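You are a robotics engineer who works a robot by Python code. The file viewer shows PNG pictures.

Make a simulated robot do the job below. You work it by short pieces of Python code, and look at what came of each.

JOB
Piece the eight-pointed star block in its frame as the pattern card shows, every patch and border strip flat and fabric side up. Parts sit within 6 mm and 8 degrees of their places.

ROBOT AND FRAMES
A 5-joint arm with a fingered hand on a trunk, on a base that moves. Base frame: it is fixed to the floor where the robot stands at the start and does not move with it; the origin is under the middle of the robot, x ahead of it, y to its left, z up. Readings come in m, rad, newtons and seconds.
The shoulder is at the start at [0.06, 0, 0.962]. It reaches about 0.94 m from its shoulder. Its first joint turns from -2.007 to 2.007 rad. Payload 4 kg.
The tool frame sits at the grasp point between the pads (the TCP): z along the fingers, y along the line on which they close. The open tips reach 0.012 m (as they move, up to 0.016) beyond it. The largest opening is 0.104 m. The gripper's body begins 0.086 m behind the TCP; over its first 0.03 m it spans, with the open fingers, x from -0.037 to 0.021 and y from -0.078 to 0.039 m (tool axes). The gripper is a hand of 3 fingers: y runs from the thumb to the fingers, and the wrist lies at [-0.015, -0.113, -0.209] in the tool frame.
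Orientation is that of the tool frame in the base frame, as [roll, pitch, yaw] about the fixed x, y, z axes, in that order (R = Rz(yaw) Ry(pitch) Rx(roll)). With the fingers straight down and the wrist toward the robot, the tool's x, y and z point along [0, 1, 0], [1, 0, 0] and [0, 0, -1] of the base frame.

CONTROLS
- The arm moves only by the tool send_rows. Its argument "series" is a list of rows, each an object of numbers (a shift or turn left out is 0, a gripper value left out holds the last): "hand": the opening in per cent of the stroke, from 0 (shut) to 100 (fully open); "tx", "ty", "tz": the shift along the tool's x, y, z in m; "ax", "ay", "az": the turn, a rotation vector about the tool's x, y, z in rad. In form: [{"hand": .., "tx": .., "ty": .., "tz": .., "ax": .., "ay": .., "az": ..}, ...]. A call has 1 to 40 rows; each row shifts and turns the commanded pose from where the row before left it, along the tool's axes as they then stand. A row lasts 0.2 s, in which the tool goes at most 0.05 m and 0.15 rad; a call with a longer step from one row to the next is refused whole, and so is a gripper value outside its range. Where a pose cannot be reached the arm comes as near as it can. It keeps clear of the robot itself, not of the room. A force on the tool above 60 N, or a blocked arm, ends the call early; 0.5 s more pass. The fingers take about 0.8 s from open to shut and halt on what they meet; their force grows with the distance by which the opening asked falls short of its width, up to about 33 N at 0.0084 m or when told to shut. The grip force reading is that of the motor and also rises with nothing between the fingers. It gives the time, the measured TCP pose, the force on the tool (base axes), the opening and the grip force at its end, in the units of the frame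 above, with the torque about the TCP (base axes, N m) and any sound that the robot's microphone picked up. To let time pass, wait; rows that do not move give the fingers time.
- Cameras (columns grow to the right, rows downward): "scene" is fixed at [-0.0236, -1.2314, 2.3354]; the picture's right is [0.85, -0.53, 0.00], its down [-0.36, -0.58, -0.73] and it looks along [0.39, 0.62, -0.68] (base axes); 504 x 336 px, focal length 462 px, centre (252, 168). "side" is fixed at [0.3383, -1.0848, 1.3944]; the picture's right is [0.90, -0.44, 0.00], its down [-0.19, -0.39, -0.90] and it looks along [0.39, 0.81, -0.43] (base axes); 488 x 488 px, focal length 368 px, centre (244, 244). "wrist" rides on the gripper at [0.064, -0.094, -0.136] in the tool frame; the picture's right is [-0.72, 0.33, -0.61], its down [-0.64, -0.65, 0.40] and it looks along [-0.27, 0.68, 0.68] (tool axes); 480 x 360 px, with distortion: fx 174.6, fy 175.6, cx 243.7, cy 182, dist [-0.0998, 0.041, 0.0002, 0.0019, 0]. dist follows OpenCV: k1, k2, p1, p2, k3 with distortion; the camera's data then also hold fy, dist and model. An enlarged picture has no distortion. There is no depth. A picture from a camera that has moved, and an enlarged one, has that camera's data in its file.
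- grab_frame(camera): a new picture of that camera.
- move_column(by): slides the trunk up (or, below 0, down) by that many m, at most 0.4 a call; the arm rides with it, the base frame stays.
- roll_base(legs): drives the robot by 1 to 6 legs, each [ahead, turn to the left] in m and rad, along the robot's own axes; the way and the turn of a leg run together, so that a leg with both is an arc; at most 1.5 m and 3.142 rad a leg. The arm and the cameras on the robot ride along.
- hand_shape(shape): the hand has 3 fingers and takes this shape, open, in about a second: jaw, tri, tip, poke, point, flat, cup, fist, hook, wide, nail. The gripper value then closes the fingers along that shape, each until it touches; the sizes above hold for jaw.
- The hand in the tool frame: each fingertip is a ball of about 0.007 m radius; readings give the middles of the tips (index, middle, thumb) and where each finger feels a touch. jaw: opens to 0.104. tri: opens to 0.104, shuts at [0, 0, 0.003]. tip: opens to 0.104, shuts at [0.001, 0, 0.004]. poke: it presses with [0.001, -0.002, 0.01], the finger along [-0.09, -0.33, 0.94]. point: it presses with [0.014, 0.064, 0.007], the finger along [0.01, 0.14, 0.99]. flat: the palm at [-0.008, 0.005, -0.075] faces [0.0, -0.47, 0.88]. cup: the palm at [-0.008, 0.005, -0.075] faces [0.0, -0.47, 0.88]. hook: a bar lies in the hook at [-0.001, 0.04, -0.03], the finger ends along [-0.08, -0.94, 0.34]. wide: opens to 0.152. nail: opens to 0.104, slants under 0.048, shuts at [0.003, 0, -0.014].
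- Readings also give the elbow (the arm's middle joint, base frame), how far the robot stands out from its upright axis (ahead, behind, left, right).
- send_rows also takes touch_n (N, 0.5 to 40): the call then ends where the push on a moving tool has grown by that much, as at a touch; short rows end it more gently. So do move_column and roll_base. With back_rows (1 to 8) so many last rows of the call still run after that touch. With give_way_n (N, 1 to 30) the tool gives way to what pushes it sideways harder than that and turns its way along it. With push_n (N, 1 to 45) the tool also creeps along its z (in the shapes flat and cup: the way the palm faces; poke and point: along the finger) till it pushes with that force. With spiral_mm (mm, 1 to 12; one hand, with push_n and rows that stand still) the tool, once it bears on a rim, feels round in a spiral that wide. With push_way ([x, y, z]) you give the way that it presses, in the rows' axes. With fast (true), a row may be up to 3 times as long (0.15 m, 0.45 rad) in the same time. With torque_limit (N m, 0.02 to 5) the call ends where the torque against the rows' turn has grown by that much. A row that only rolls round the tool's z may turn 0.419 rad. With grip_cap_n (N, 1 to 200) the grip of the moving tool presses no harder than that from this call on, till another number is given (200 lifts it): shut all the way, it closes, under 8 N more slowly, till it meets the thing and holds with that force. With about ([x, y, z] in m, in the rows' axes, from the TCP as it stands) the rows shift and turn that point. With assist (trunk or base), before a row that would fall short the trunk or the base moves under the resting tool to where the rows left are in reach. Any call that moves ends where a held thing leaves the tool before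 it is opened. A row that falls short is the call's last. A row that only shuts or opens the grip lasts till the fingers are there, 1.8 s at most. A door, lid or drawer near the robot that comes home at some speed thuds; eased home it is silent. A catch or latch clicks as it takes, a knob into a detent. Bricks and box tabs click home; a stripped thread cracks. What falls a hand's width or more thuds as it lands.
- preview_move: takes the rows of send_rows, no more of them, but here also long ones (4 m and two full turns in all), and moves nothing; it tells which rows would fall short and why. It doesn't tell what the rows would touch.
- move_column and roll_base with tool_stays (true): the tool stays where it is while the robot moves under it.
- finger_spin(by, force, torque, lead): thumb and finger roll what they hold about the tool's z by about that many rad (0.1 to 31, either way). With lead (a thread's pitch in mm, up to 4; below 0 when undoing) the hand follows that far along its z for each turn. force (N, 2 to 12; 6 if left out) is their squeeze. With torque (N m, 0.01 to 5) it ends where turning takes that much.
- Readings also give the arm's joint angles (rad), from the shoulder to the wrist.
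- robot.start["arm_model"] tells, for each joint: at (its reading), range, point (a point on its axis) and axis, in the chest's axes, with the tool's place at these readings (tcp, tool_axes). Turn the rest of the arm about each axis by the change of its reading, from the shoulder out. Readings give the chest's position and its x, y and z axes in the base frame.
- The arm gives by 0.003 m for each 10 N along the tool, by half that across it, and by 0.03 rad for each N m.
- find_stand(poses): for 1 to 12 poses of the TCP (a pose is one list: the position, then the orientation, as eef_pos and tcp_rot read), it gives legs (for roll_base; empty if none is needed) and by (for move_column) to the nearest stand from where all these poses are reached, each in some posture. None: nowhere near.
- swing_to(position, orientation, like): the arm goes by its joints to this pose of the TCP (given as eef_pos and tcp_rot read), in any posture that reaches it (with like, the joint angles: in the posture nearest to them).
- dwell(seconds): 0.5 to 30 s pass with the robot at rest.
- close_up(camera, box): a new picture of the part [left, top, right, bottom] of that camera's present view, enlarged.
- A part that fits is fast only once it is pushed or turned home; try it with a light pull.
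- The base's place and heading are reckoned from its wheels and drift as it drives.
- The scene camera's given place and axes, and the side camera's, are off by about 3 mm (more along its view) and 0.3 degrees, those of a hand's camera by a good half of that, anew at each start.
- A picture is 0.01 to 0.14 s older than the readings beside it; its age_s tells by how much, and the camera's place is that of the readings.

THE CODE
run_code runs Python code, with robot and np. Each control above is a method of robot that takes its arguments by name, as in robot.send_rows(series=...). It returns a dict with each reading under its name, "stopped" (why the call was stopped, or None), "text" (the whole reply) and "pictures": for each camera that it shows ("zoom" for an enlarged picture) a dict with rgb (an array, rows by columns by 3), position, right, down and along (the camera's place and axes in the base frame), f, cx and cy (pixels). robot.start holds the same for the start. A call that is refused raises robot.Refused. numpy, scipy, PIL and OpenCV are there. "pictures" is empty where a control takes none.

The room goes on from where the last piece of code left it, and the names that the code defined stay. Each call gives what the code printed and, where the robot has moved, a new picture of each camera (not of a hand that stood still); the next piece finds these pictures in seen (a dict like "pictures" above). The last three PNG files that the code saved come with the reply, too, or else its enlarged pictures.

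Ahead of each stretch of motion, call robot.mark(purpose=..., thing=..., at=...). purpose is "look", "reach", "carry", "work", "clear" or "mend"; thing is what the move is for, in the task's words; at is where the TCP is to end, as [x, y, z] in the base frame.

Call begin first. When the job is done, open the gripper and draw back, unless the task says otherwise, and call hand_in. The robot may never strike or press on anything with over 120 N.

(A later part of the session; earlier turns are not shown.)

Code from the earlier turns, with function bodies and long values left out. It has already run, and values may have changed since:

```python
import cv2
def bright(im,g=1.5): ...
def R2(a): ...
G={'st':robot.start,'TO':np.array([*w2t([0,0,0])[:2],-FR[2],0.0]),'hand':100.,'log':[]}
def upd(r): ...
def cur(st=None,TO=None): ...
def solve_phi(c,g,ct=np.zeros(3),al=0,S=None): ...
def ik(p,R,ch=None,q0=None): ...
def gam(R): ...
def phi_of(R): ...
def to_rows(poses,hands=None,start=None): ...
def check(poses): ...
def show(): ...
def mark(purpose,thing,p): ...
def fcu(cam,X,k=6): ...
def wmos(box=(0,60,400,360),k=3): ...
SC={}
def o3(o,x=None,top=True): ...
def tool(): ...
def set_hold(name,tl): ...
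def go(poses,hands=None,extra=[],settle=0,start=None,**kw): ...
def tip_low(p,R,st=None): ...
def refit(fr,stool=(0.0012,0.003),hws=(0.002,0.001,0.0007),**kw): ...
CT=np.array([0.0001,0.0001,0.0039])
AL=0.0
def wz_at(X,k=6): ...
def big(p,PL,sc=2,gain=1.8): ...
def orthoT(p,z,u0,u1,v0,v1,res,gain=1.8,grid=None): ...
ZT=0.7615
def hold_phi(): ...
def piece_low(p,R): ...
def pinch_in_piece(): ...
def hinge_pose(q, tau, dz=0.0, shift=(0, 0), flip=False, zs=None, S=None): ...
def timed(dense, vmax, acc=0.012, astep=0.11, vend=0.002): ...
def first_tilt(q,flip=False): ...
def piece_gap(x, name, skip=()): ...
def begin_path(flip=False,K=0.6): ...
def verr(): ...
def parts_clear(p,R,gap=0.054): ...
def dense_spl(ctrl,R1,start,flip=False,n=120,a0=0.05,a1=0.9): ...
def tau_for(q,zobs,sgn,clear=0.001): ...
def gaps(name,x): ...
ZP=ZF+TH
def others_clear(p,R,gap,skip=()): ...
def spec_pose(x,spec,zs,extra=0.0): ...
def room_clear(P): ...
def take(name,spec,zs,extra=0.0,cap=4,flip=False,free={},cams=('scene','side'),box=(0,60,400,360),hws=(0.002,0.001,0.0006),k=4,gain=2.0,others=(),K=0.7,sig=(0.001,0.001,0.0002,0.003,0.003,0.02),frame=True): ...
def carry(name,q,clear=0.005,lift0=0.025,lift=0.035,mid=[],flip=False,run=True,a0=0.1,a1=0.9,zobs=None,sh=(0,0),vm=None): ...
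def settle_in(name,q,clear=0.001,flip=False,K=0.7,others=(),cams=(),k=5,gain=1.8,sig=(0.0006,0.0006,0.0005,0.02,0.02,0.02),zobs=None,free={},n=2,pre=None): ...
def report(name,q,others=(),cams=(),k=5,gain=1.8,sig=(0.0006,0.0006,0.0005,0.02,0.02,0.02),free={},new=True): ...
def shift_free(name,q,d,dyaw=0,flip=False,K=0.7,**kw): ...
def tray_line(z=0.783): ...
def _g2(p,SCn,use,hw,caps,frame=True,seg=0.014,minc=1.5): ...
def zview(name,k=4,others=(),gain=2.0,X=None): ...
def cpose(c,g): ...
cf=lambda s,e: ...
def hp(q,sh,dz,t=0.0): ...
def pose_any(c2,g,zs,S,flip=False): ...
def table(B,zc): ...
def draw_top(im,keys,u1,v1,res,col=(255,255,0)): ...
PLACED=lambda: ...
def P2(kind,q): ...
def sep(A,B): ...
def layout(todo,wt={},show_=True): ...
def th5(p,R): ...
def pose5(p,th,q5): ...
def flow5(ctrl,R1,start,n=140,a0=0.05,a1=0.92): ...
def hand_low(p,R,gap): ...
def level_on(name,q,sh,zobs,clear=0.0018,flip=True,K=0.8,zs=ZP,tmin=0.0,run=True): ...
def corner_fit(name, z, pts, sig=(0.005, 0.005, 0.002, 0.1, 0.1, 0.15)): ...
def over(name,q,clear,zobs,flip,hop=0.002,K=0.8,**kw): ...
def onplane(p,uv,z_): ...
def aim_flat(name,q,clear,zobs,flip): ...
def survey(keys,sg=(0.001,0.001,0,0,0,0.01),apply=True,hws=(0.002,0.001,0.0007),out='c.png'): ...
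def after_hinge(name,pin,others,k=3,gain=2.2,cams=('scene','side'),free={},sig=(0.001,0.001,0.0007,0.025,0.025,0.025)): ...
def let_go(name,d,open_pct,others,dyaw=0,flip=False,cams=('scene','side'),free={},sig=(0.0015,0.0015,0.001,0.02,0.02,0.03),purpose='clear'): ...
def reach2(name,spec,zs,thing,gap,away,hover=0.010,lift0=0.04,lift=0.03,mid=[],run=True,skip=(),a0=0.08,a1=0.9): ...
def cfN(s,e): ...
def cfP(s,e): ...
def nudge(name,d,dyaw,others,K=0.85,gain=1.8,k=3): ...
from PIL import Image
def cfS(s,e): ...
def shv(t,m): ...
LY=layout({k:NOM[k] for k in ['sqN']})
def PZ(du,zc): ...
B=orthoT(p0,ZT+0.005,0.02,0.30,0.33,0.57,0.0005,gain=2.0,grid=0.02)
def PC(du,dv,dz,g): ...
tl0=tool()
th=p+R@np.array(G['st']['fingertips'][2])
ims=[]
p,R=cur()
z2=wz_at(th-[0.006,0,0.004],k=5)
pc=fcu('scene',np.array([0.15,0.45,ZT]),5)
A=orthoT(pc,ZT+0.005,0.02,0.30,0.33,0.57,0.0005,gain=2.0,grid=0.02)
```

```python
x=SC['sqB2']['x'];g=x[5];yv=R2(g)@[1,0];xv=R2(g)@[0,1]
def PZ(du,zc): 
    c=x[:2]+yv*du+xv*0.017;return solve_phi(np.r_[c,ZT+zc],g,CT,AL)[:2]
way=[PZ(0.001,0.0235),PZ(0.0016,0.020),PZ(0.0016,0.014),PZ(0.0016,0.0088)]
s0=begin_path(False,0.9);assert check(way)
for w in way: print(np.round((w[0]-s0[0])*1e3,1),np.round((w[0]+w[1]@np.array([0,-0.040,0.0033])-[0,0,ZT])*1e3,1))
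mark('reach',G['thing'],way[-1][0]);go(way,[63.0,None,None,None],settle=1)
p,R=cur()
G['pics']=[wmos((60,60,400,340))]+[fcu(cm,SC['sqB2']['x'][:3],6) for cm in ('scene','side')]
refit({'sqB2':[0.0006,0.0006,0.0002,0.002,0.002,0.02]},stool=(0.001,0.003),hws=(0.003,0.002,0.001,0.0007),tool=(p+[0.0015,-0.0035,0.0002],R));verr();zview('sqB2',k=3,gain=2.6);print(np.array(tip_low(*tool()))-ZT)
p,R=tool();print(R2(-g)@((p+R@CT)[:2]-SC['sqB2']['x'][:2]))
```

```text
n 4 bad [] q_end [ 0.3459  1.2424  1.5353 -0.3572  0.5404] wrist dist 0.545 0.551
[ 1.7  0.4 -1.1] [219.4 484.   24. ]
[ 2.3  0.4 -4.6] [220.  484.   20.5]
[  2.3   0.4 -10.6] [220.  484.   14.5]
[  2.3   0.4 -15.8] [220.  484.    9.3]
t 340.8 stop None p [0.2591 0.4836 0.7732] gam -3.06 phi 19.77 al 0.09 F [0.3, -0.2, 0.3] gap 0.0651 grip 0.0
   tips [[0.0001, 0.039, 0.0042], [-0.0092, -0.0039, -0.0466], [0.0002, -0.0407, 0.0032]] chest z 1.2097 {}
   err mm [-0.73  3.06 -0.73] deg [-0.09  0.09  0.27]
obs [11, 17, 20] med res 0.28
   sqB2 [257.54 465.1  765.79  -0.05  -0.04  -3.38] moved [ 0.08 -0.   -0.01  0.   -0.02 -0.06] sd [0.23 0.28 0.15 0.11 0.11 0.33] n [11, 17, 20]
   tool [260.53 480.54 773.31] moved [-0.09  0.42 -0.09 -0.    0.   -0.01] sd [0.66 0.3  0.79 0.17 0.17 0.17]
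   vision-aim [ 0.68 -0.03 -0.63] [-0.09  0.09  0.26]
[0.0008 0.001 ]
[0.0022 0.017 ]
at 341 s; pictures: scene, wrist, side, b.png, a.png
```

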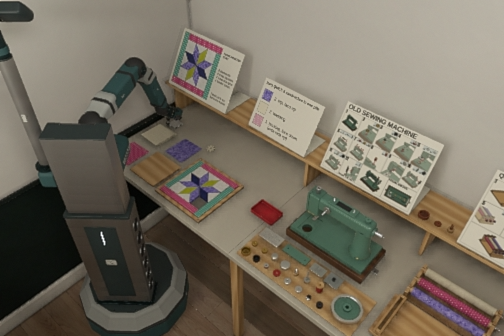

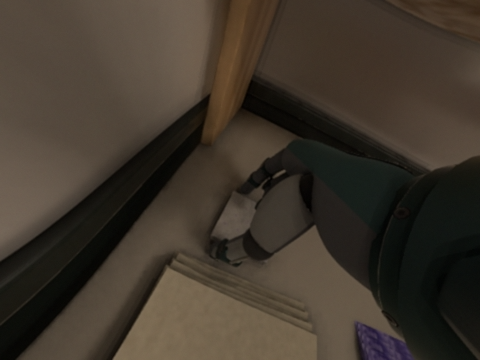

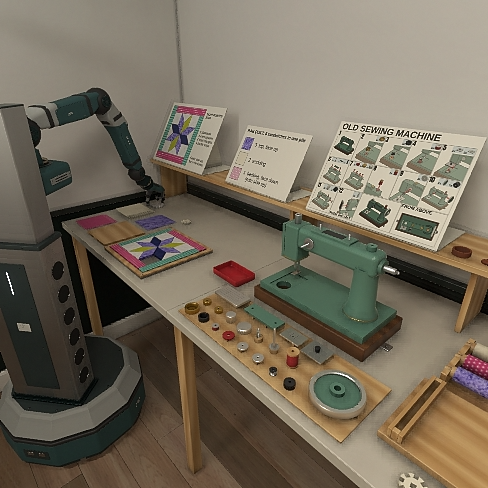

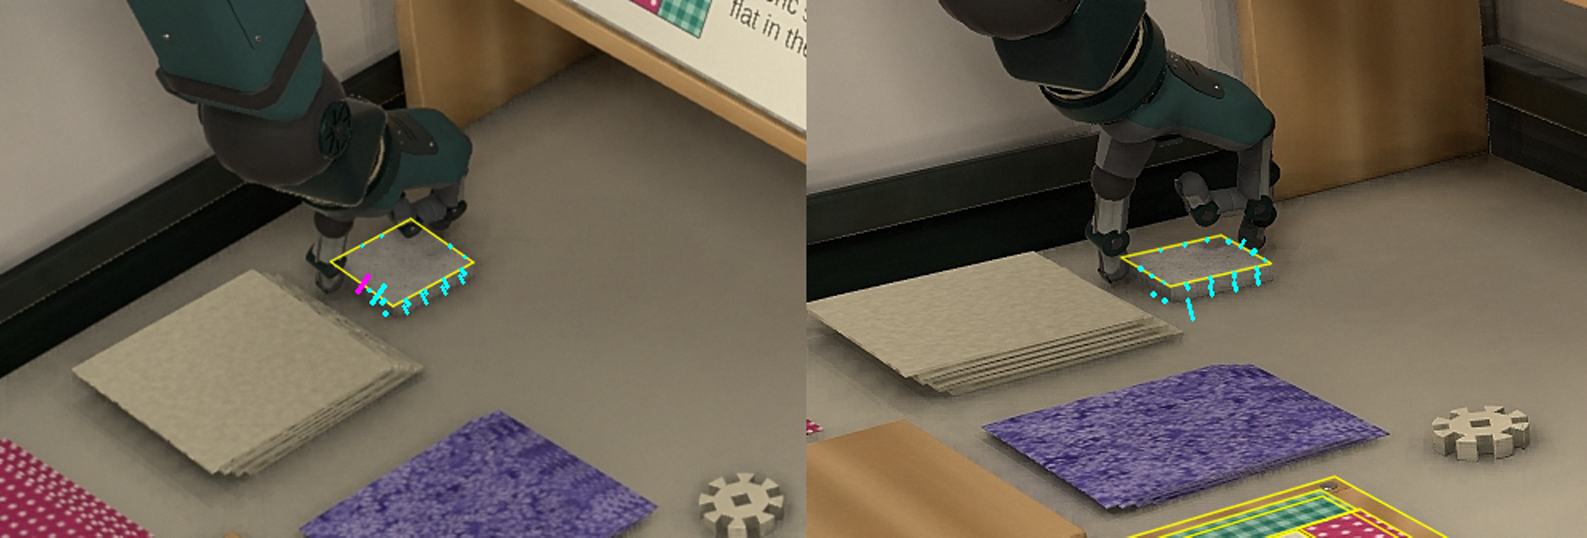

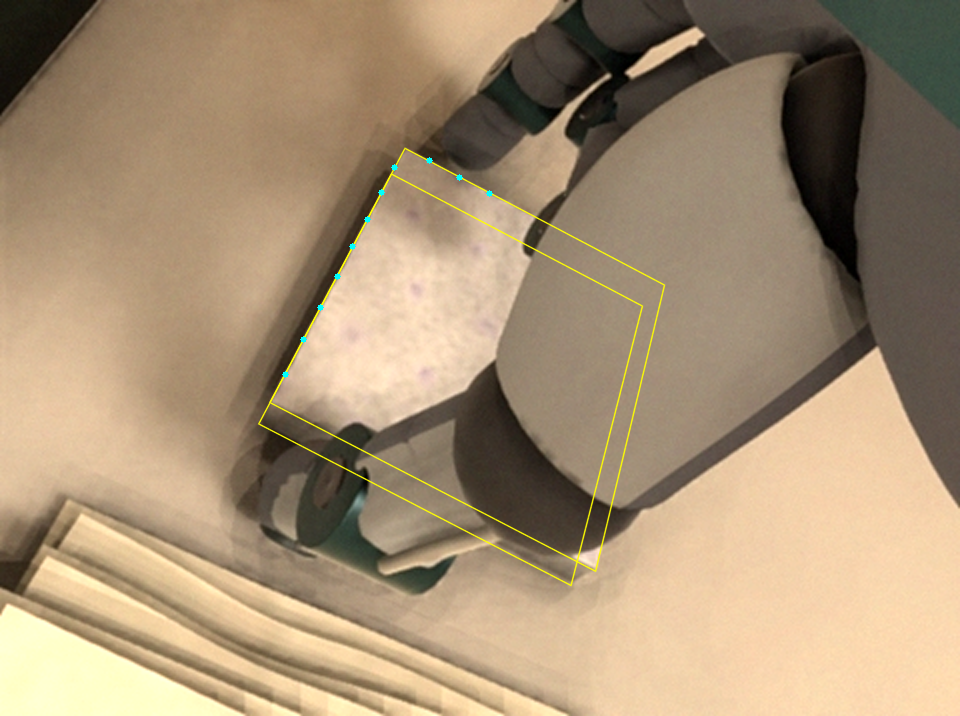

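```python
tl0=tool();mark('reach',G['thing'],tl0[0]);upd(robot.send_rows(series=[{'hand':0}],grip_cap_n=4));show();G['tool']=tl0
SC['sqB2']['x'][:2]+=yv*0.002
G['pics']=[wmos((60,60,400,340))]+[fcu(cm,SC['sqB2']['x'][:3],6) for cm in ('scene','side')]
refit({'sqB2':[0.0015,0.001,0.0002,0.003,0.003,0.04]},stool=(0.0005,0.002),hws=(0.003,0.002,0.001,0.0007),tool=tl0);set_hold('sqB2',tool());zview('sqB2',k=4,gain=2.6)
print('   in hand',np.round(G['inhand'][0]*1e3,2),'hold_phi %.1f'%hold_phi(),'pinch in piece',np.round(pinch_in_piece()[0]*1e3,1),np.round(np.rad2deg(np.arctan2(*pinch_in_piece()[1][1::-1])),1))
```

```text
t 342.1 stop None p [0.2592 0.4836 0.7737] gam -3.10 phi 19.77 al -0.03 F [0.1, -0.1, 0.0] gap 0.0554 grip 4.2
   tips [[0.0008, 0.0326, 0.0043], [-0.0098, -0.0039, -0.052], [0.0001, -0.0369, 0.0028]] chest z 1.2097 {'touch': [[0.0006, 0.0272, 0.004], None, [0.0003, -0.0306, 0.0041]]}
obs [8, 16, 16] med res 0.34
   sqB2 [257.62 465.02 765.76  -0.04  -0.07  -3.51] moved [-1.91  0.03 -0.03  0.01 -0.03 -0.13] sd [0.27 0.27 0.15 0.15 0.16 0.36] n [8, 16, 16]
   tool [260.54 480.61 773.31] moved [ 0.    0.07  0.    0.   -0.   -0.  ] sd [0.5  0.28 0.5  0.11 0.11 0.11]
   in hand [-17.36  -2.07   1.78] hold_phi 19.8 pinch in piece [ 2.  17.2  3.9] 0.4
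at 342 s; pictures: scene, wrist, side, b.png, a.png
```

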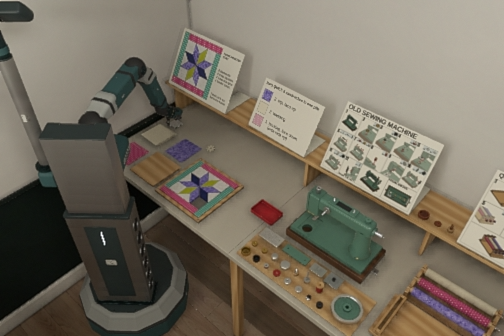

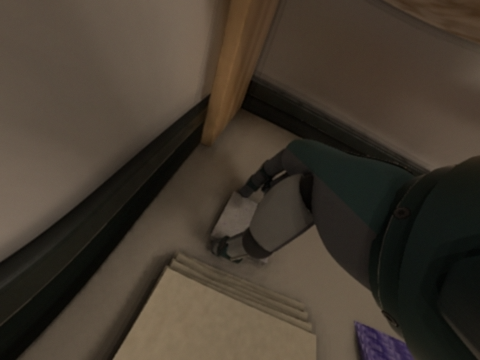

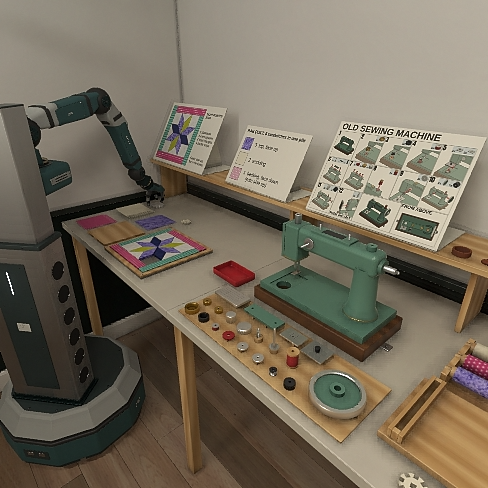

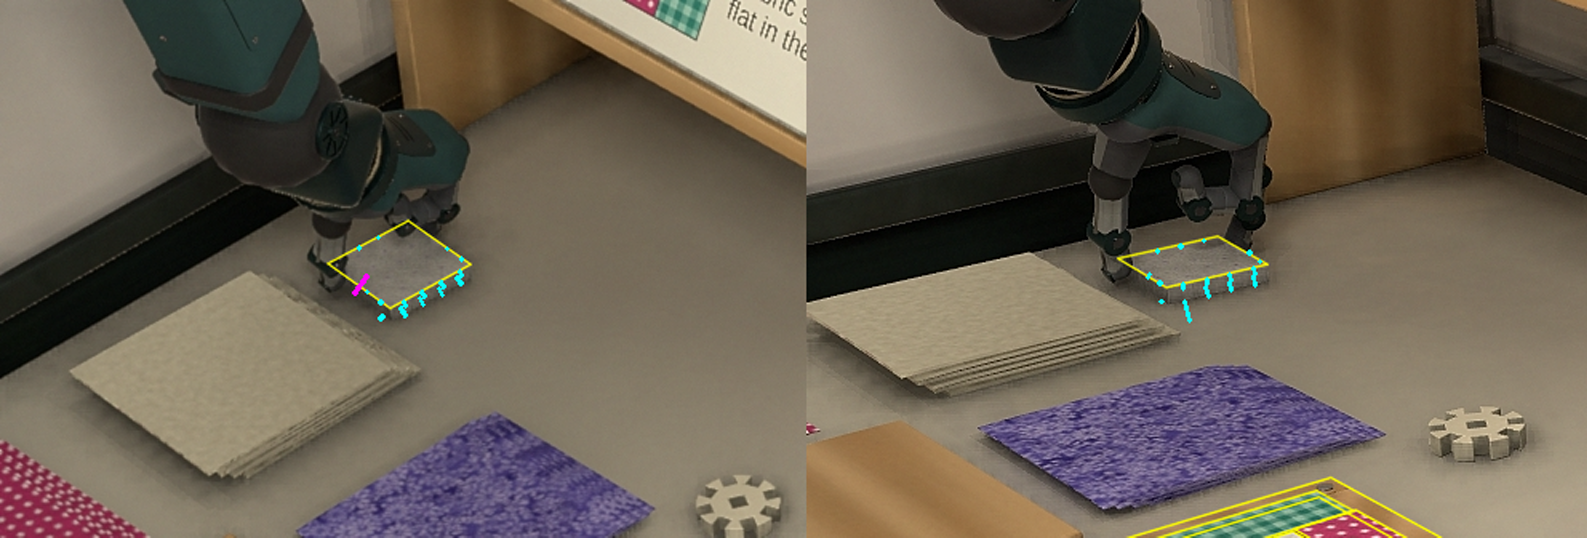

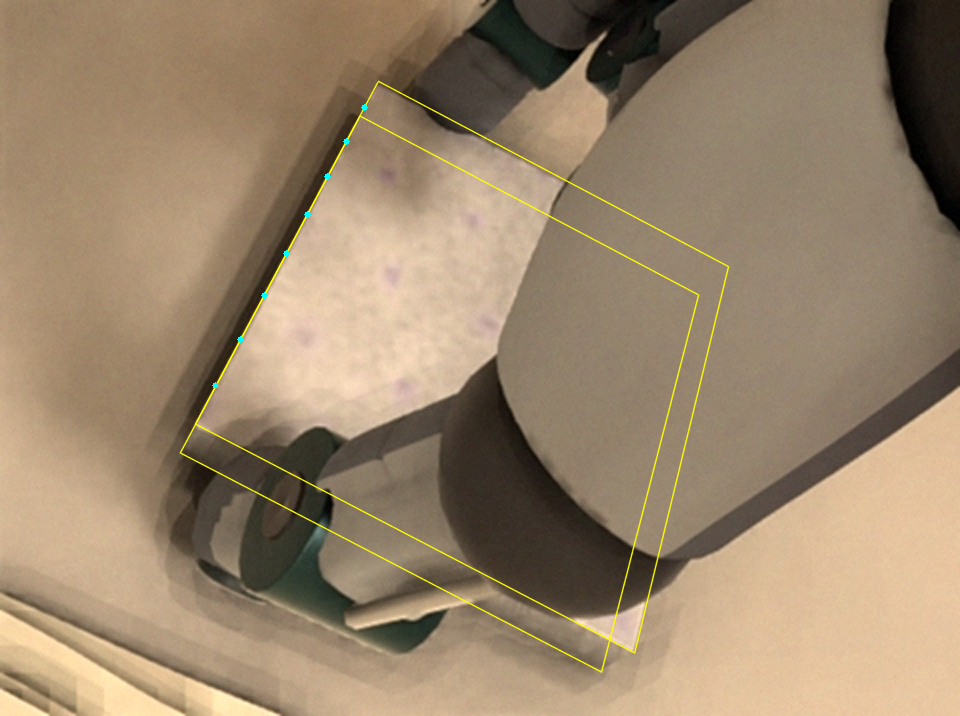

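```python
q=LY['sqN'].copy();q[2]-=np.pi/2
print(np.degrees(first_tilt(q)),np.degrees(tau_for(q,(ZP,ZP+0.0018),1,0.001)))
poses=carry('sqB2',q,clear=0.018,lift0=0.06,lift=0.035,run=False,a0=0.15,a1=0.9,sh=(0.002,0))
print(len(poses),np.round(poses[-1][0],4),np.degrees(gam(poses[-1][1])),np.degrees(phi_of(poses[-1][1])));print(np.round(piece_low(*poses[-1]),4))
print([np.round(piece_low(*x)[:,2].min()-ZT,3) for x in poses]);print([np.round(np.degrees(phi_of(x[1]))) for x in poses])
p1,R1=aim_flat('sqB2',q,0.001,(ZP,ZP+0.0018),False);print(p1,np.round(piece_low(p1,R1),4),others_clear(p1,R1,0.056,('sqB2',)),others_clear(p1,R1,0.067,('sqB2',)))
for k in ['teal2','pink2','navy2','purA1','triA1','triB1']: print(k,np.round(o3(SC[k])[:,:2]*1e3,1).tolist())
```

```text
12.58512910475334 13.477807940881982
n 22 bad [] q_end [ 1.6478  1.1336  2.3733 -1.1984  0.8224] wrist dist 0.295 0.548
tilt 13.0 clear [0.0761 0.0635 0.0576 0.1057 0.0544 0.0584] tray 0.1913 piece (np.float64(0.006162033292630431), 'teal2') room 0.074 low [0.798  0.7981 0.785  0.7849]
22 [-0.0557 -0.073   0.807 ] -89.46619216668978 32.834455988064526
[[-0.0399 -0.1002  0.798 ]
 [-0.0399 -0.0419  0.7981]
 [-0.0967 -0.0419  0.785 ]
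 [-0.0967 -0.1002  0.7849]]
[np.float64(0.008), np.float64(0.025), np.float64(0.039), np.float64(0.047), np.float64(0.052), np.float64(0.054), np.float64(0.056), np.float64(0.057), np.float64(0.058), np.float64(0.058), np.float64(0.058), np.float64(0.057), np.float64(0.057), np.float64(0.056), np.float64(0.054), np.float64(0.053), np.float64(0.05), np.float64(0.046), np.float64(0.042), np.float64(0.036), np.float64(0.028), np.float64(0.023)]
[np.float64(20.0), np.float64(20.0), np.float64(20.0), np.float64(20.0), np.float64(20.0), np.float64(21.0), np.float64(22.0), np.float64(23.0), np.float64(24.0), np.float64(25.0), np.float64(26.0), np.float64(28.0), np.float64(29.0), np.float64(30.0), np.float64(31.0), np.float64(32.0), np.float64(32.0), np.float64(33.0), np.float64(33.0), np.float64(33.0), np.float64(33.0), np.float64(33.0)]
[-0.0594 -0.073   0.7916] [[-0.0437 -0.1002  0.7826]
 [-0.0436 -0.0419  0.7827]
 [-0.1004 -0.0418  0.7698]
 [-0.1006 -0.1001  0.7697]] (0.0011, 'teal2') (0.0011, 'teal2')
teal2 [[100.5, -102.2], [-132.8, -102.4], [-132.8, -133.7], [100.5, -133.5]]
pink2 [[-133.9, 132.4], [-133.8, -100.9], [-102.5, -100.9], [-102.6, 132.4]]
navy2 [[0.6, -1.8], [-40.2, -43.0], [-39.9, -101.0], [0.8, -59.8]]
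purA1 [[-1.2, 2.3], [-59.1, 2.4], [-100.2, -38.4], [-42.3, -38.5]]
triA1 [[-60.7, 1.3], [-101.9, 42.0], [-101.4, -39.8]]
triB1 [[0.1, -60.4], [-40.3, -101.7], [41.5, -100.9]]
at 342 s; pictures: none, as the robot has not moved
```

```python
poses=carry('sqB2',q,clear=0.019,lift0=0.06,lift=0.035,run=False,a0=0.15,a1=0.9,sh=(0.002,0))
mark('carry',G['thing'],p1);go(poses,settle=1)
OT=('teal2','pink2','navy2','purA1','triA1','triB1')
report('sqB2',q,others=OT,cams=('scene','side'),k=4,sig=(0.0012,0.0012,0.0008,0.02,0.03,0.02))
```

```text
n 22 bad [] q_end [ 1.6478  1.1302  2.3756 -1.1973  0.8224] wrist dist 0.294 0.548
tilt 13.0 clear [0.0761 0.0635 0.0576 0.1057 0.0544 0.0584] tray 0.1914 piece (np.float64(0.007162033292630432), 'teal2') room 0.074 low [0.799  0.7991 0.786  0.7859]
t 347.1 stop None p [-0.0589 -0.0691  0.8085] gam -89.34 phi 33.06 al -0.12 F [-0.8, -0.6, 0.5] gap 0.0554 grip 4.9
   tips [[0.0008, 0.0326, 0.0043], [-0.0093, -0.004, -0.0548], [0.0001, -0.0369, 0.0028]] chest z 1.2097 {'touch': [[0.0, 0.0276, 0.0049], None, [-0.0015, -0.0299, 0.0046]]}
   err mm [-3.17  3.95  0.53] deg [-0.27 -0.23  0.12]
obs [330, 11, 14] med res 0.29
   sqB2 [-70.8  -68.5  796.8   15.25  -0.12 -90.1 ] moved [ 0.18 -0.79 -1.92  1.91  0.02 -0.21] sd [0.18 0.44 0.35 0.63 0.43 0.37] n [8, 11, 14]
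   tool [-57.41 -69.63 809.7 ] moved [-0.01 -0.   -0.01  0.   -0.   -0.  ] sd [0.04 0.04 0.08 0.03 0.03 0.01]
   reading-vision [-1.49  0.57 -1.2 ] in hand [-18.25  -1.28   3.49] change [-0.9   0.78  1.7 ] [-0.11  1.91  0.18] hold_phi 17.9 
   tips low [0.7996 0.7994] piece low [0.8    0.7999 0.7845 0.7847]
   vision-aim [-1.68  3.37  1.73] [-0.25 -0.31  0.04]
   would lie at [-68.54 -68.52 -90.1 ] target [-71.37 -71.03 -89.95] {'teal2': 4.61, 'pink2': 4.81, 'purA1': 0.88, 'triA1': 2.33, 'navy2': -0.84, 'triB1': 2.16}
at 347 s; pictures: scene, wrist, side, b.png, a.png
```

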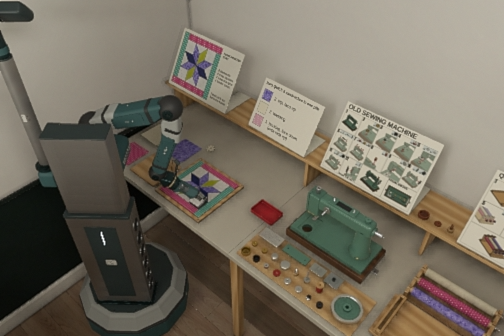

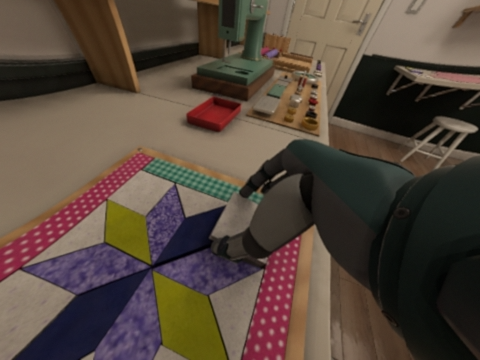

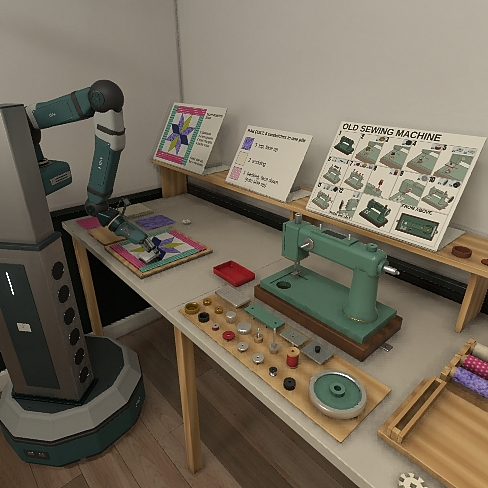

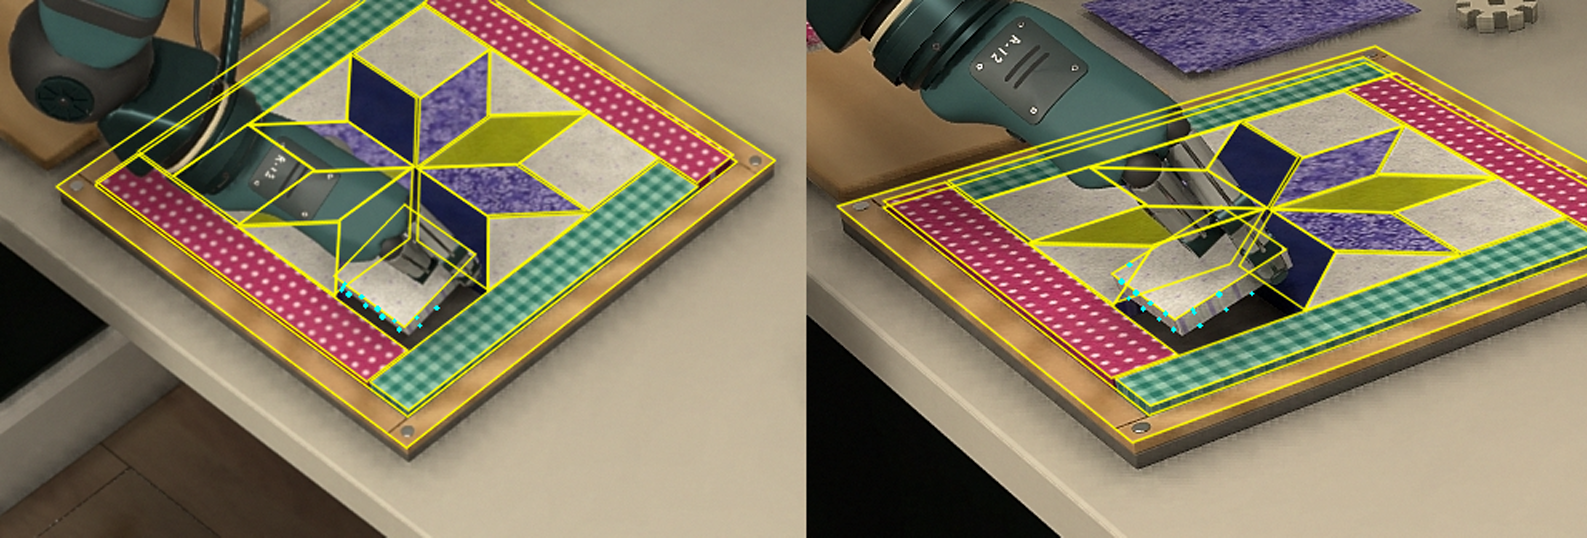

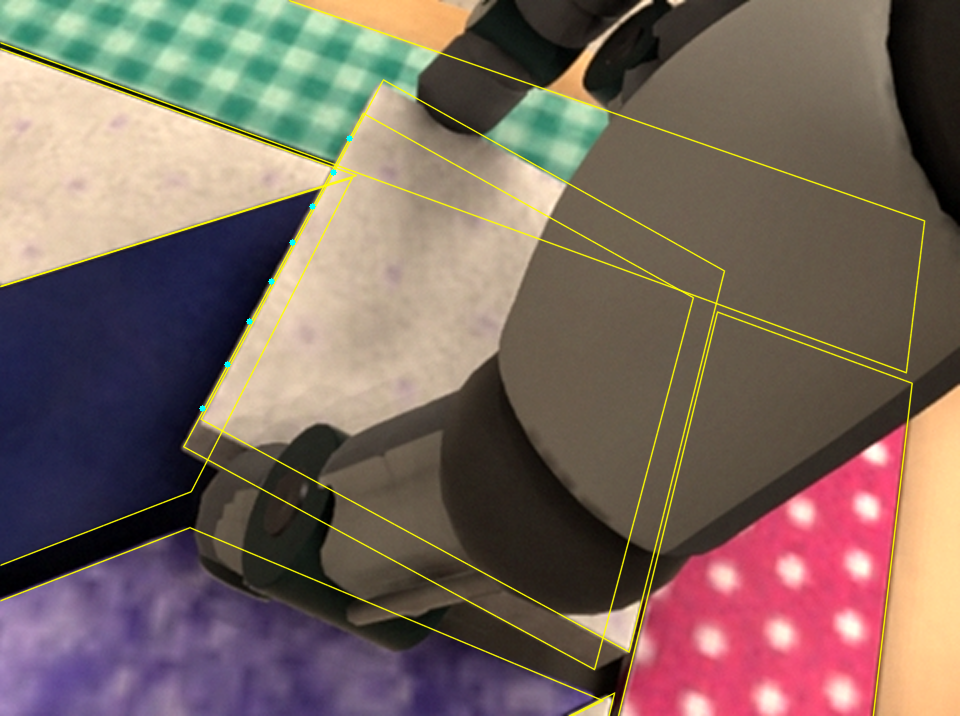

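```python
q=np.array([-0.0713,-0.0711,np.radians(-90.0)])
t0=first_tilt(q);a=hinge_pose(q,t0,0.0005,(0.0024,0));s0=begin_path(False,0.85);d=a[0]-s0[0];print(np.round(d*1e3,2),np.degrees(t0),np.array(tip_low(*a[:2]))-ZP,np.round(o3(SC['sqB2'],a[2],top=False),4),piece_gap(a[2],'sqB2'))
ctrl=[s0[0]+[d[0]*0.9,d[1]*0.9,d[2]*0.2],s0[0]+[d[0],d[1],d[2]*0.6],a[0]]
poses=timed(dense_spl(ctrl,a[1],s0,False,n=40),0.005);assert check(poses);print([np.round((x[0]-s0[0])*1e3,1) for x in poses])
mark('carry',G['thing'],a[0]);go(poses,settle=1)
report('sqB2',q,others=OT,cams=('scene','side'),k=4,sig=(0.0006,0.0006,0.0005,0.015,0.03,0.02))
```

```text
[ -0.23  -2.14 -15.21] 14.320823366827865 [0.0053 0.0053] [[-0.0416 -0.1003  0.7841]
 [-0.0416 -0.042   0.7843]
 [-0.0981 -0.042   0.7699]
 [-0.098  -0.1002  0.7697]] (np.float64(0.0020846958771816027), 'teal2')
n 4 bad [] q_end [ 1.6498  1.177   2.3472 -1.2152  0.8153] wrist dist 0.329 0.338
[array([-0.1, -1.3, -3.6]), array([-0.2, -1.9, -7.7]), array([ -0.2,  -2.1, -11.8]), array([ -0.2,  -2.1, -15.2])]
t 348.3 stop None p [-0.0595 -0.0704  0.7924] gam -89.49 phi 32.60 al 0.17 F [-0.3, -0.3, 0.2] gap 0.0554 grip 4.7
   tips [[0.0008, 0.0326, 0.0043], [-0.0093, -0.004, -0.0548], [0.0001, -0.0369, 0.0028]] chest z 1.2097 {'touch': [[-0.0008, 0.0276, 0.0052], None, [-0.0012, -0.0298, 0.0047]]}
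   err mm [-2.12  1.83 -1.83] deg [ 0.17 -0.02 -0.19]
obs [321, 5, 8] med res 0.27
   sqB2 [-71.78 -69.97 781.15  14.9    0.24 -90.02] moved [ 0.11 -0.02  0.1   0.09  0.05  0.22] sd [0.15 0.42 0.32 0.57 0.46 0.38] n [8, 5, 8]
   tool [-58.41 -71.16 793.84] moved [ 0.  0. -0.  0. -0.  0.] sd [0.04 0.04 0.08 0.03 0.03 0.02]
   reading-vision [-1.1   0.72 -1.44] in hand [-18.1   -1.26   3.46] change [ 0.15  0.03 -0.02] [ 0.16  0.09 -0.16] hold_phi 17.8 
   tips low [0.7835 0.7838] piece low [0.784  0.7842 0.7692 0.769 ]
   vision-aim [-1.02  1.11 -0.38] [ 0.22 -0.13 -0.22]
   would lie at [-69.59 -69.93 -90.02] target [-71.3  -71.1  -90.01] {'teal2': 3.25, 'pink2': 3.8, 'purA1': 2.25, 'triA1': 2.57, 'navy2': 0.25, 'triB1': 1.93}
at 348 s; pictures: scene, wrist, side, b.png, a.png
```

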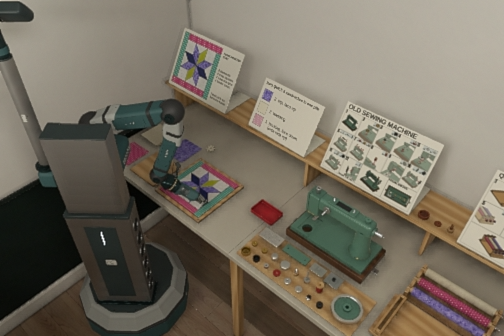

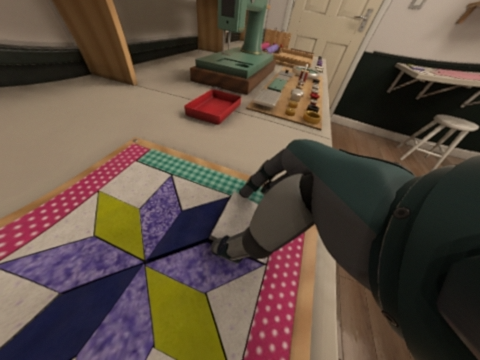

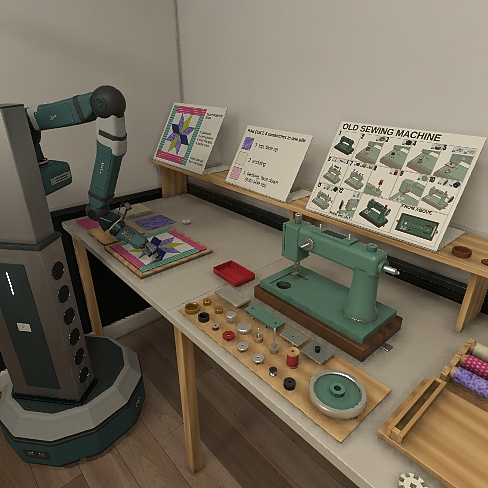

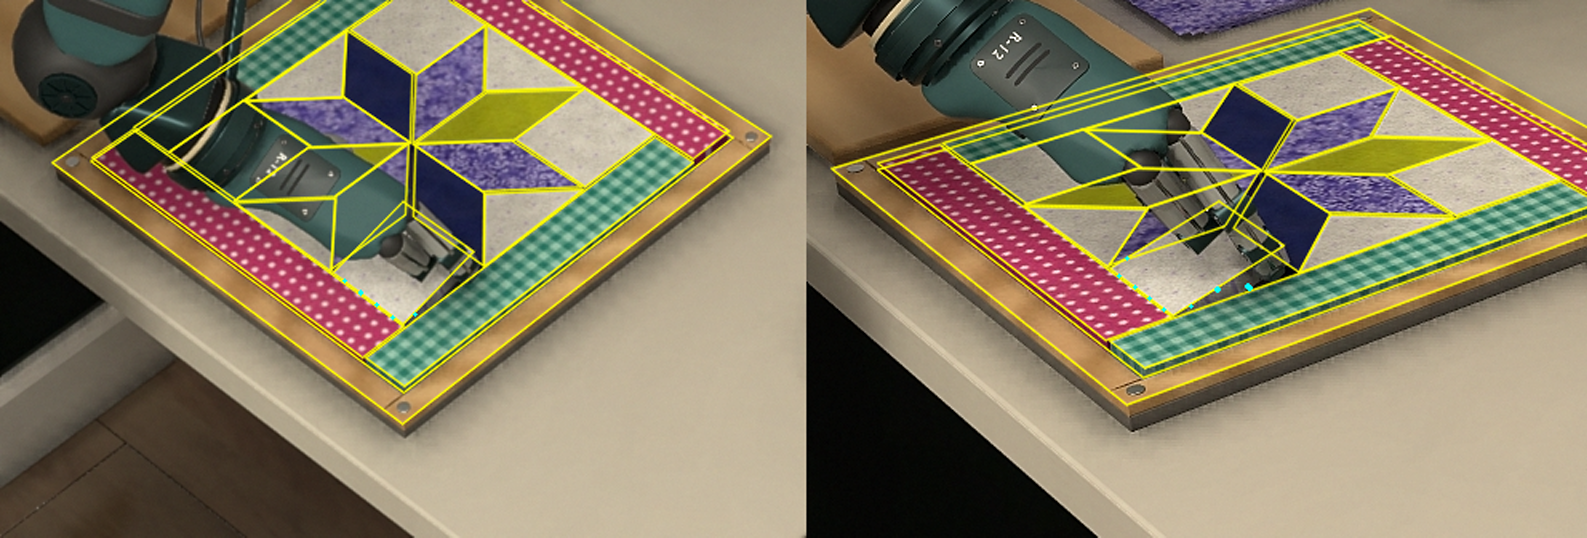

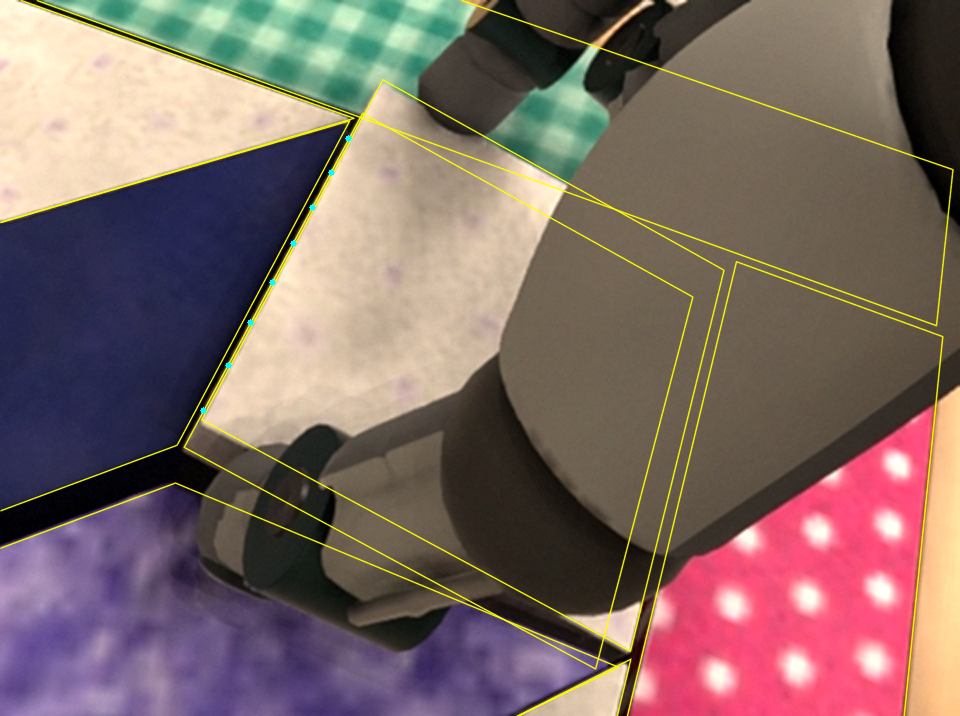

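```python
let_go('sqB2',np.array([-0.001,-0.0009,-0.0003]),63,OT)
print(gaps('sqB2',SC['sqB2']['x']))
```

```text
move [-0.98 -0.9  -0.28] [-0.04  0.42  0.15]
t 349.9 stop None p [-0.0612 -0.0727  0.7933] gam -89.43 phi 32.20 al -0.17 F [0.8, 0.1, 0.3] gap 0.069 grip 0.1
   tips [[0.0008, 0.0398, 0.0041], [-0.0088, -0.0041, -0.0482], [-0.0001, -0.0397, 0.0028]] chest z 1.2097 {}
   err mm [-1.79 -0.61 -0.26] deg [-0.36  0.09 -0.02]
obs [317, 6, 7] med res 0.26
   sqB2 [-70.97 -71.1  773.9    0.48   0.09 -89.78] moved [-0.37 -0.27 -0.1   0.48  0.09  0.24] sd [0.12 0.22 0.26 0.53 0.43 0.36] n [12, 6, 7]
   tool [-60.1  -72.64 793.8 ] moved [-0.    0.   -0.01  0.   -0.01  0.  ] sd [0.04 0.04 0.08 0.03 0.03 0.02]
   gaps {'teal2': 2.02, 'pink2': 2.29, 'purA1': 3.31, 'triA1': 2.4, 'navy2': 1.78, 'triB1': 2.11}
[[-0.0417 -0.1001  0.7694]
 [-0.0419 -0.0418  0.7695]
 [-0.1002 -0.0421  0.769 ]
 [-0.1    -0.1004  0.7689]]
{'teal2': 2.02, 'pink2': 2.29, 'purA1': 3.31, 'triA1': 2.4, 'navy2': 1.78, 'triB1': 2.11}
at 350 s; pictures: scene, wrist, side, b.png, a.png
```

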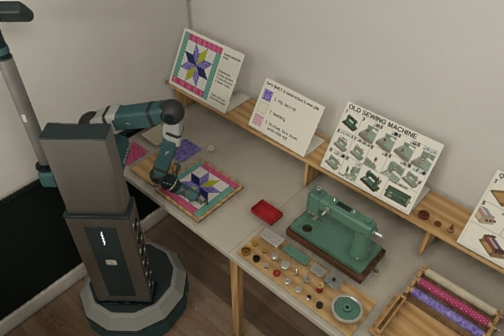

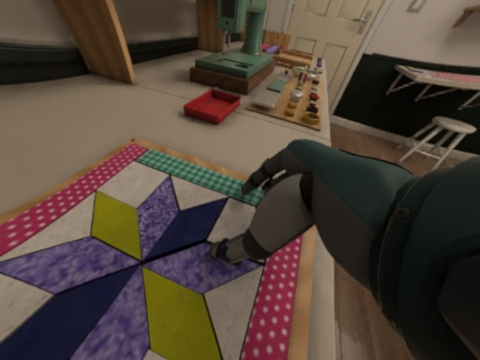

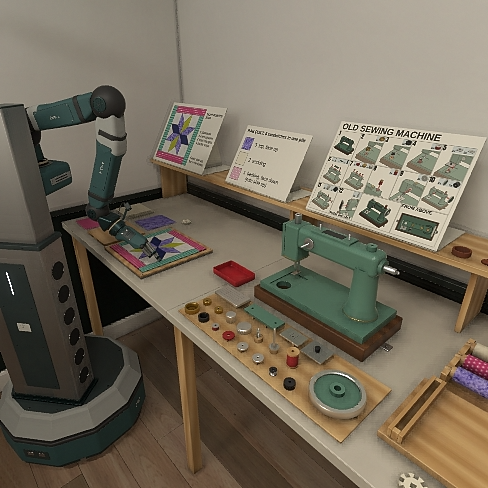

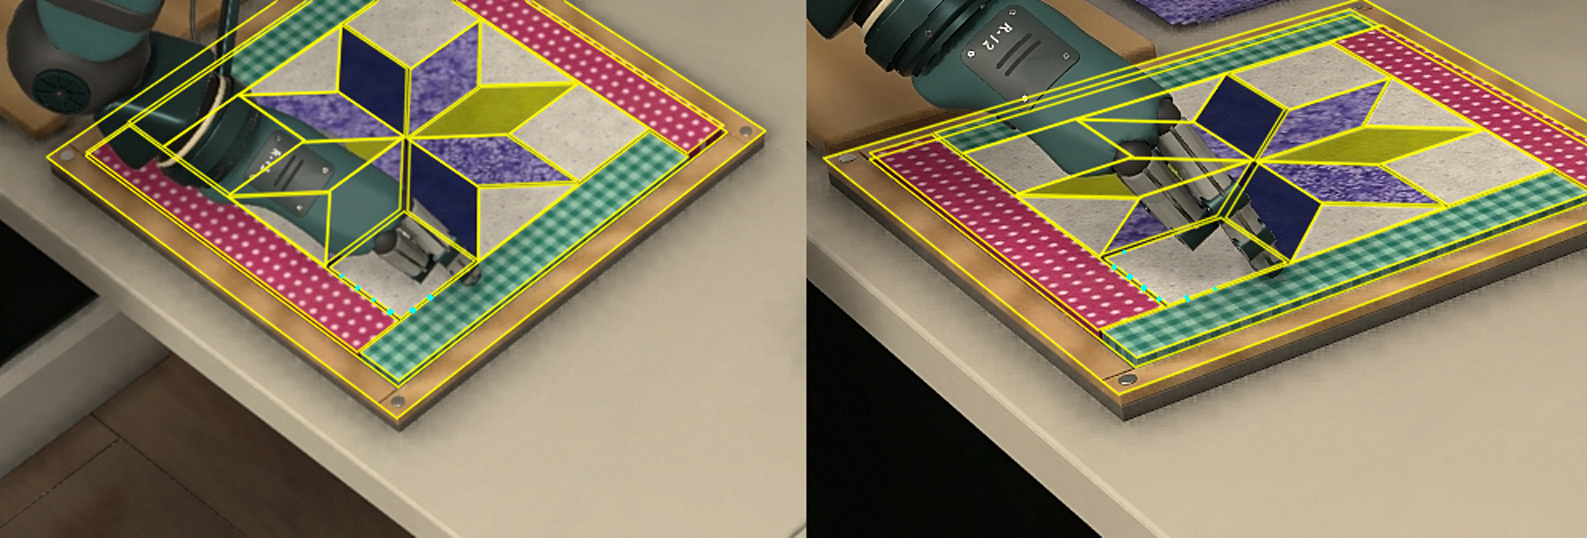

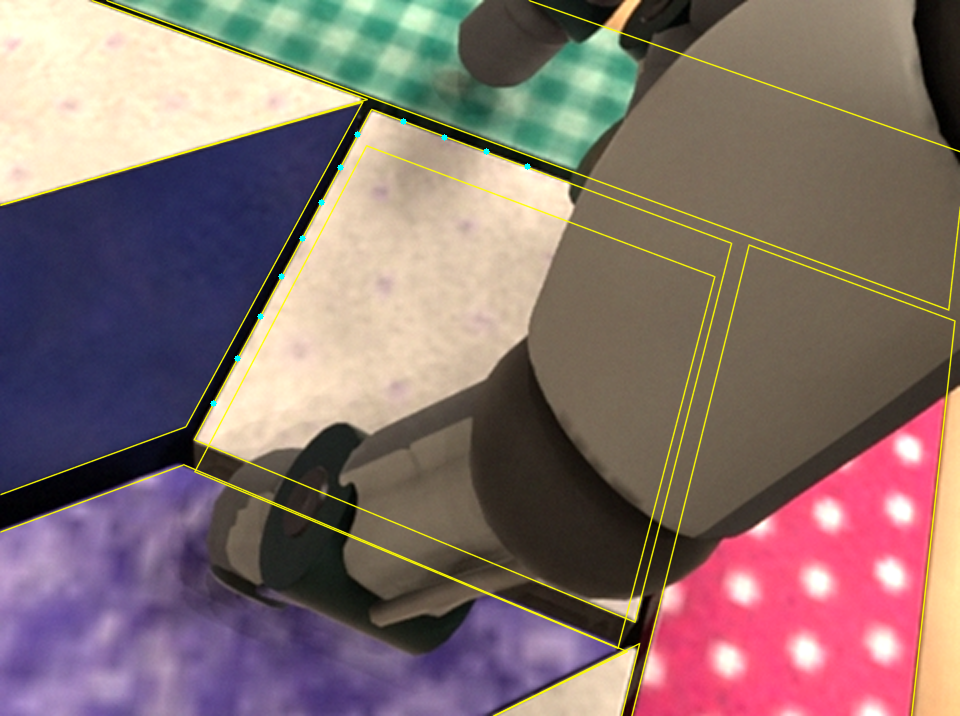

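```python
e=solve_phi(np.array([0.04,0.16,0.96]),np.radians(-35),CT,0)[:2];s0=begin_path(False,0.8);d=e[0]-s0[0];d[2]=0
ctrl=[s0[0]+[0,0,0.02],s0[0]+[0,0,0.06]+d*0.08,s0[0]+[0,0,0.13]+d*0.5,e[0]]
dn=dense_spl(ctrl,e[1],s0,False,n=200,a0=0.15,a1=1.0);poses=timed(dn,0.038,astep=0.12);print(check(poses),len(poses))
print(np.min([parts_clear(*x,0.1) for x in dn[::5]],0),[round(hand_low(*x,0.1)-ZP,3) for x in poses])
r=robot.preview_move(series=to_rows(poses,None,s0));print(r['text'][:500])
```

```text
n 13 bad [4, 5, 6, 7, 8, 9, 10, 11, 12] q_end [ 0.9721  0.3847  2.6616 -0.6002  0.4439] wrist dist 0.231 0.331
False 13
[0.2826 0.2017 0.2466 0.3317 0.3161 0.3201] [np.float64(0.012), np.float64(0.031), np.float64(0.056), np.float64(0.081), np.float64(0.102), np.float64(0.118), np.float64(0.132), np.float64(0.144), np.float64(0.154), np.float64(0.162), np.float64(0.167), np.float64(0.171), np.float64(0.173)]
would fall short: row 5, 6, 7, 8, 9 (row 5: joint 3 at its end (1 is at the shoulder); short by 0.03 m and 0.105 rad; the last pose is in reach with the trunk moved by 0.1 m; with assist the robot looks for a place from which the rows are in reach)
fingertips at the last pose, as now bent (base frame): [[0.62, 0.343, 0.958], [0.571, 0.336, 1.006], [0.544, 0.369, 0.96]]
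at 350 s; pictures: scene, wrist, side
```

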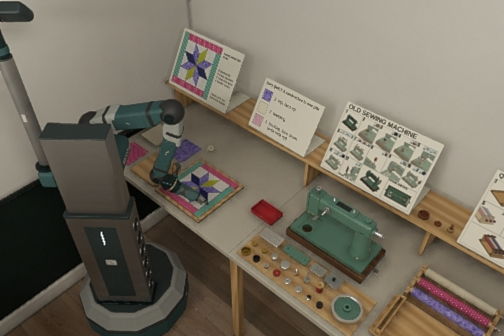

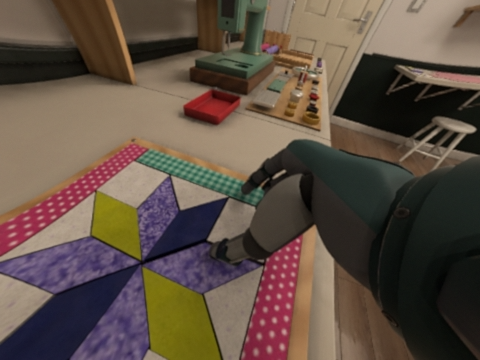

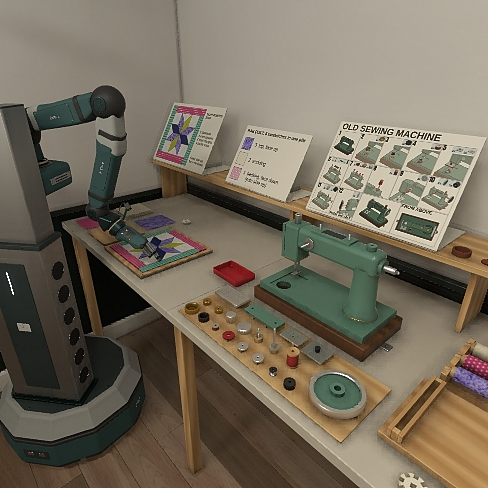

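```python
e=solve_phi(np.array([0.135,0.20,0.925]),np.radians(-25),CT,0)[:2];s0=begin_path(False,0.8);d=e[0]-s0[0];d[2]=0
ctrl=[s0[0]+[0,0,0.018],s0[0]+[0.012,-0.004,0.045]+d*0.08,s0[0]+[0.03,-0.02,0.095]+d*0.5,e[0]]
dn=dense_spl(ctrl,e[1],s0,False,n=200,a0=0.15,a1=1.0);poses=timed(dn,0.038,astep=0.12);print(check(poses),len(poses),[round(ik(*x)[0][2],2) for x in poses])
print(np.min([parts_clear(*x,0.1) for x in dn[::5]],0),[round(hand_low(*x,0.1)-ZP,3) for x in poses])
r=robot.preview_move(series=to_rows(poses,None,s0));print(r['text'][:500])
Image.fromarray(np.zeros((8,8,3),np.uint8)).save('a.png')
```

```text
n 14 bad [] q_end [ 0.8297  0.5989  2.3525 -0.4961  0.4023] wrist dist 0.301 0.336
True 14 [np.float64(2.37), np.float64(2.4), np.float64(2.44), np.float64(2.46), np.float64(2.46), np.float64(2.47), np.float64(2.46), np.float64(2.45), np.float64(2.43), np.float64(2.41), np.float64(2.39), np.float64(2.37), np.float64(2.36), np.float64(2.35)]
[0.1849 0.1019 0.1455 0.2444 0.2358 0.2311] [np.float64(0.012), np.float64(0.028), np.float64(0.045), np.float64(0.061), np.float64(0.074), np.float64(0.086), np.float64(0.096), np.float64(0.105), np.float64(0.114), np.float64(0.122), np.float64(0.129), np.float64(0.133), np.float64(0.136), np.float64(0.138)]
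every row is in reach
fingertips at the last pose, as now bent (base frame): [[0.702, 0.415, 0.923], [0.656, 0.4, 0.971], [0.623, 0.427, 0.924]]
at 350 s; pictures: scene, wrist, side, a.png
```

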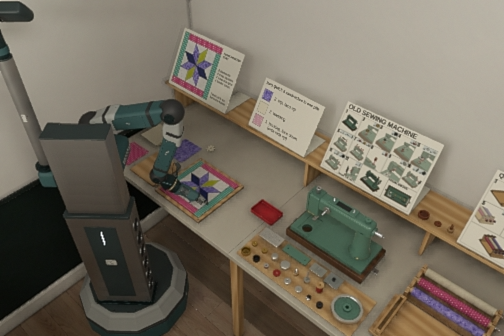

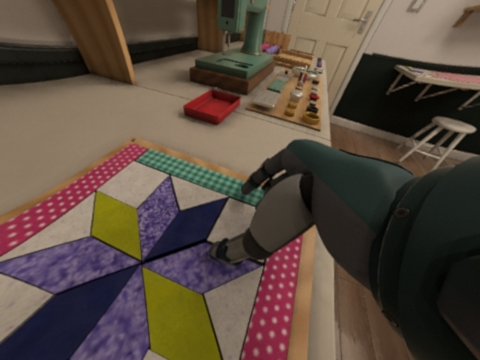

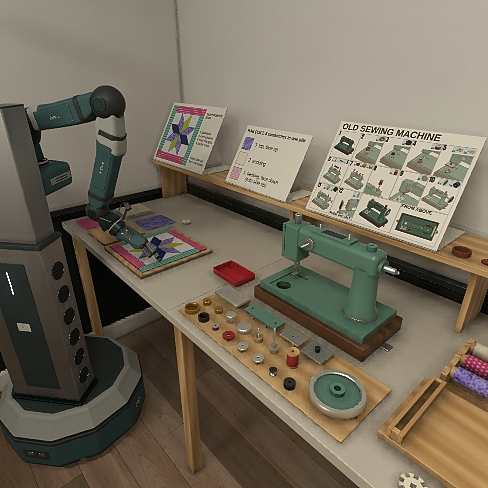

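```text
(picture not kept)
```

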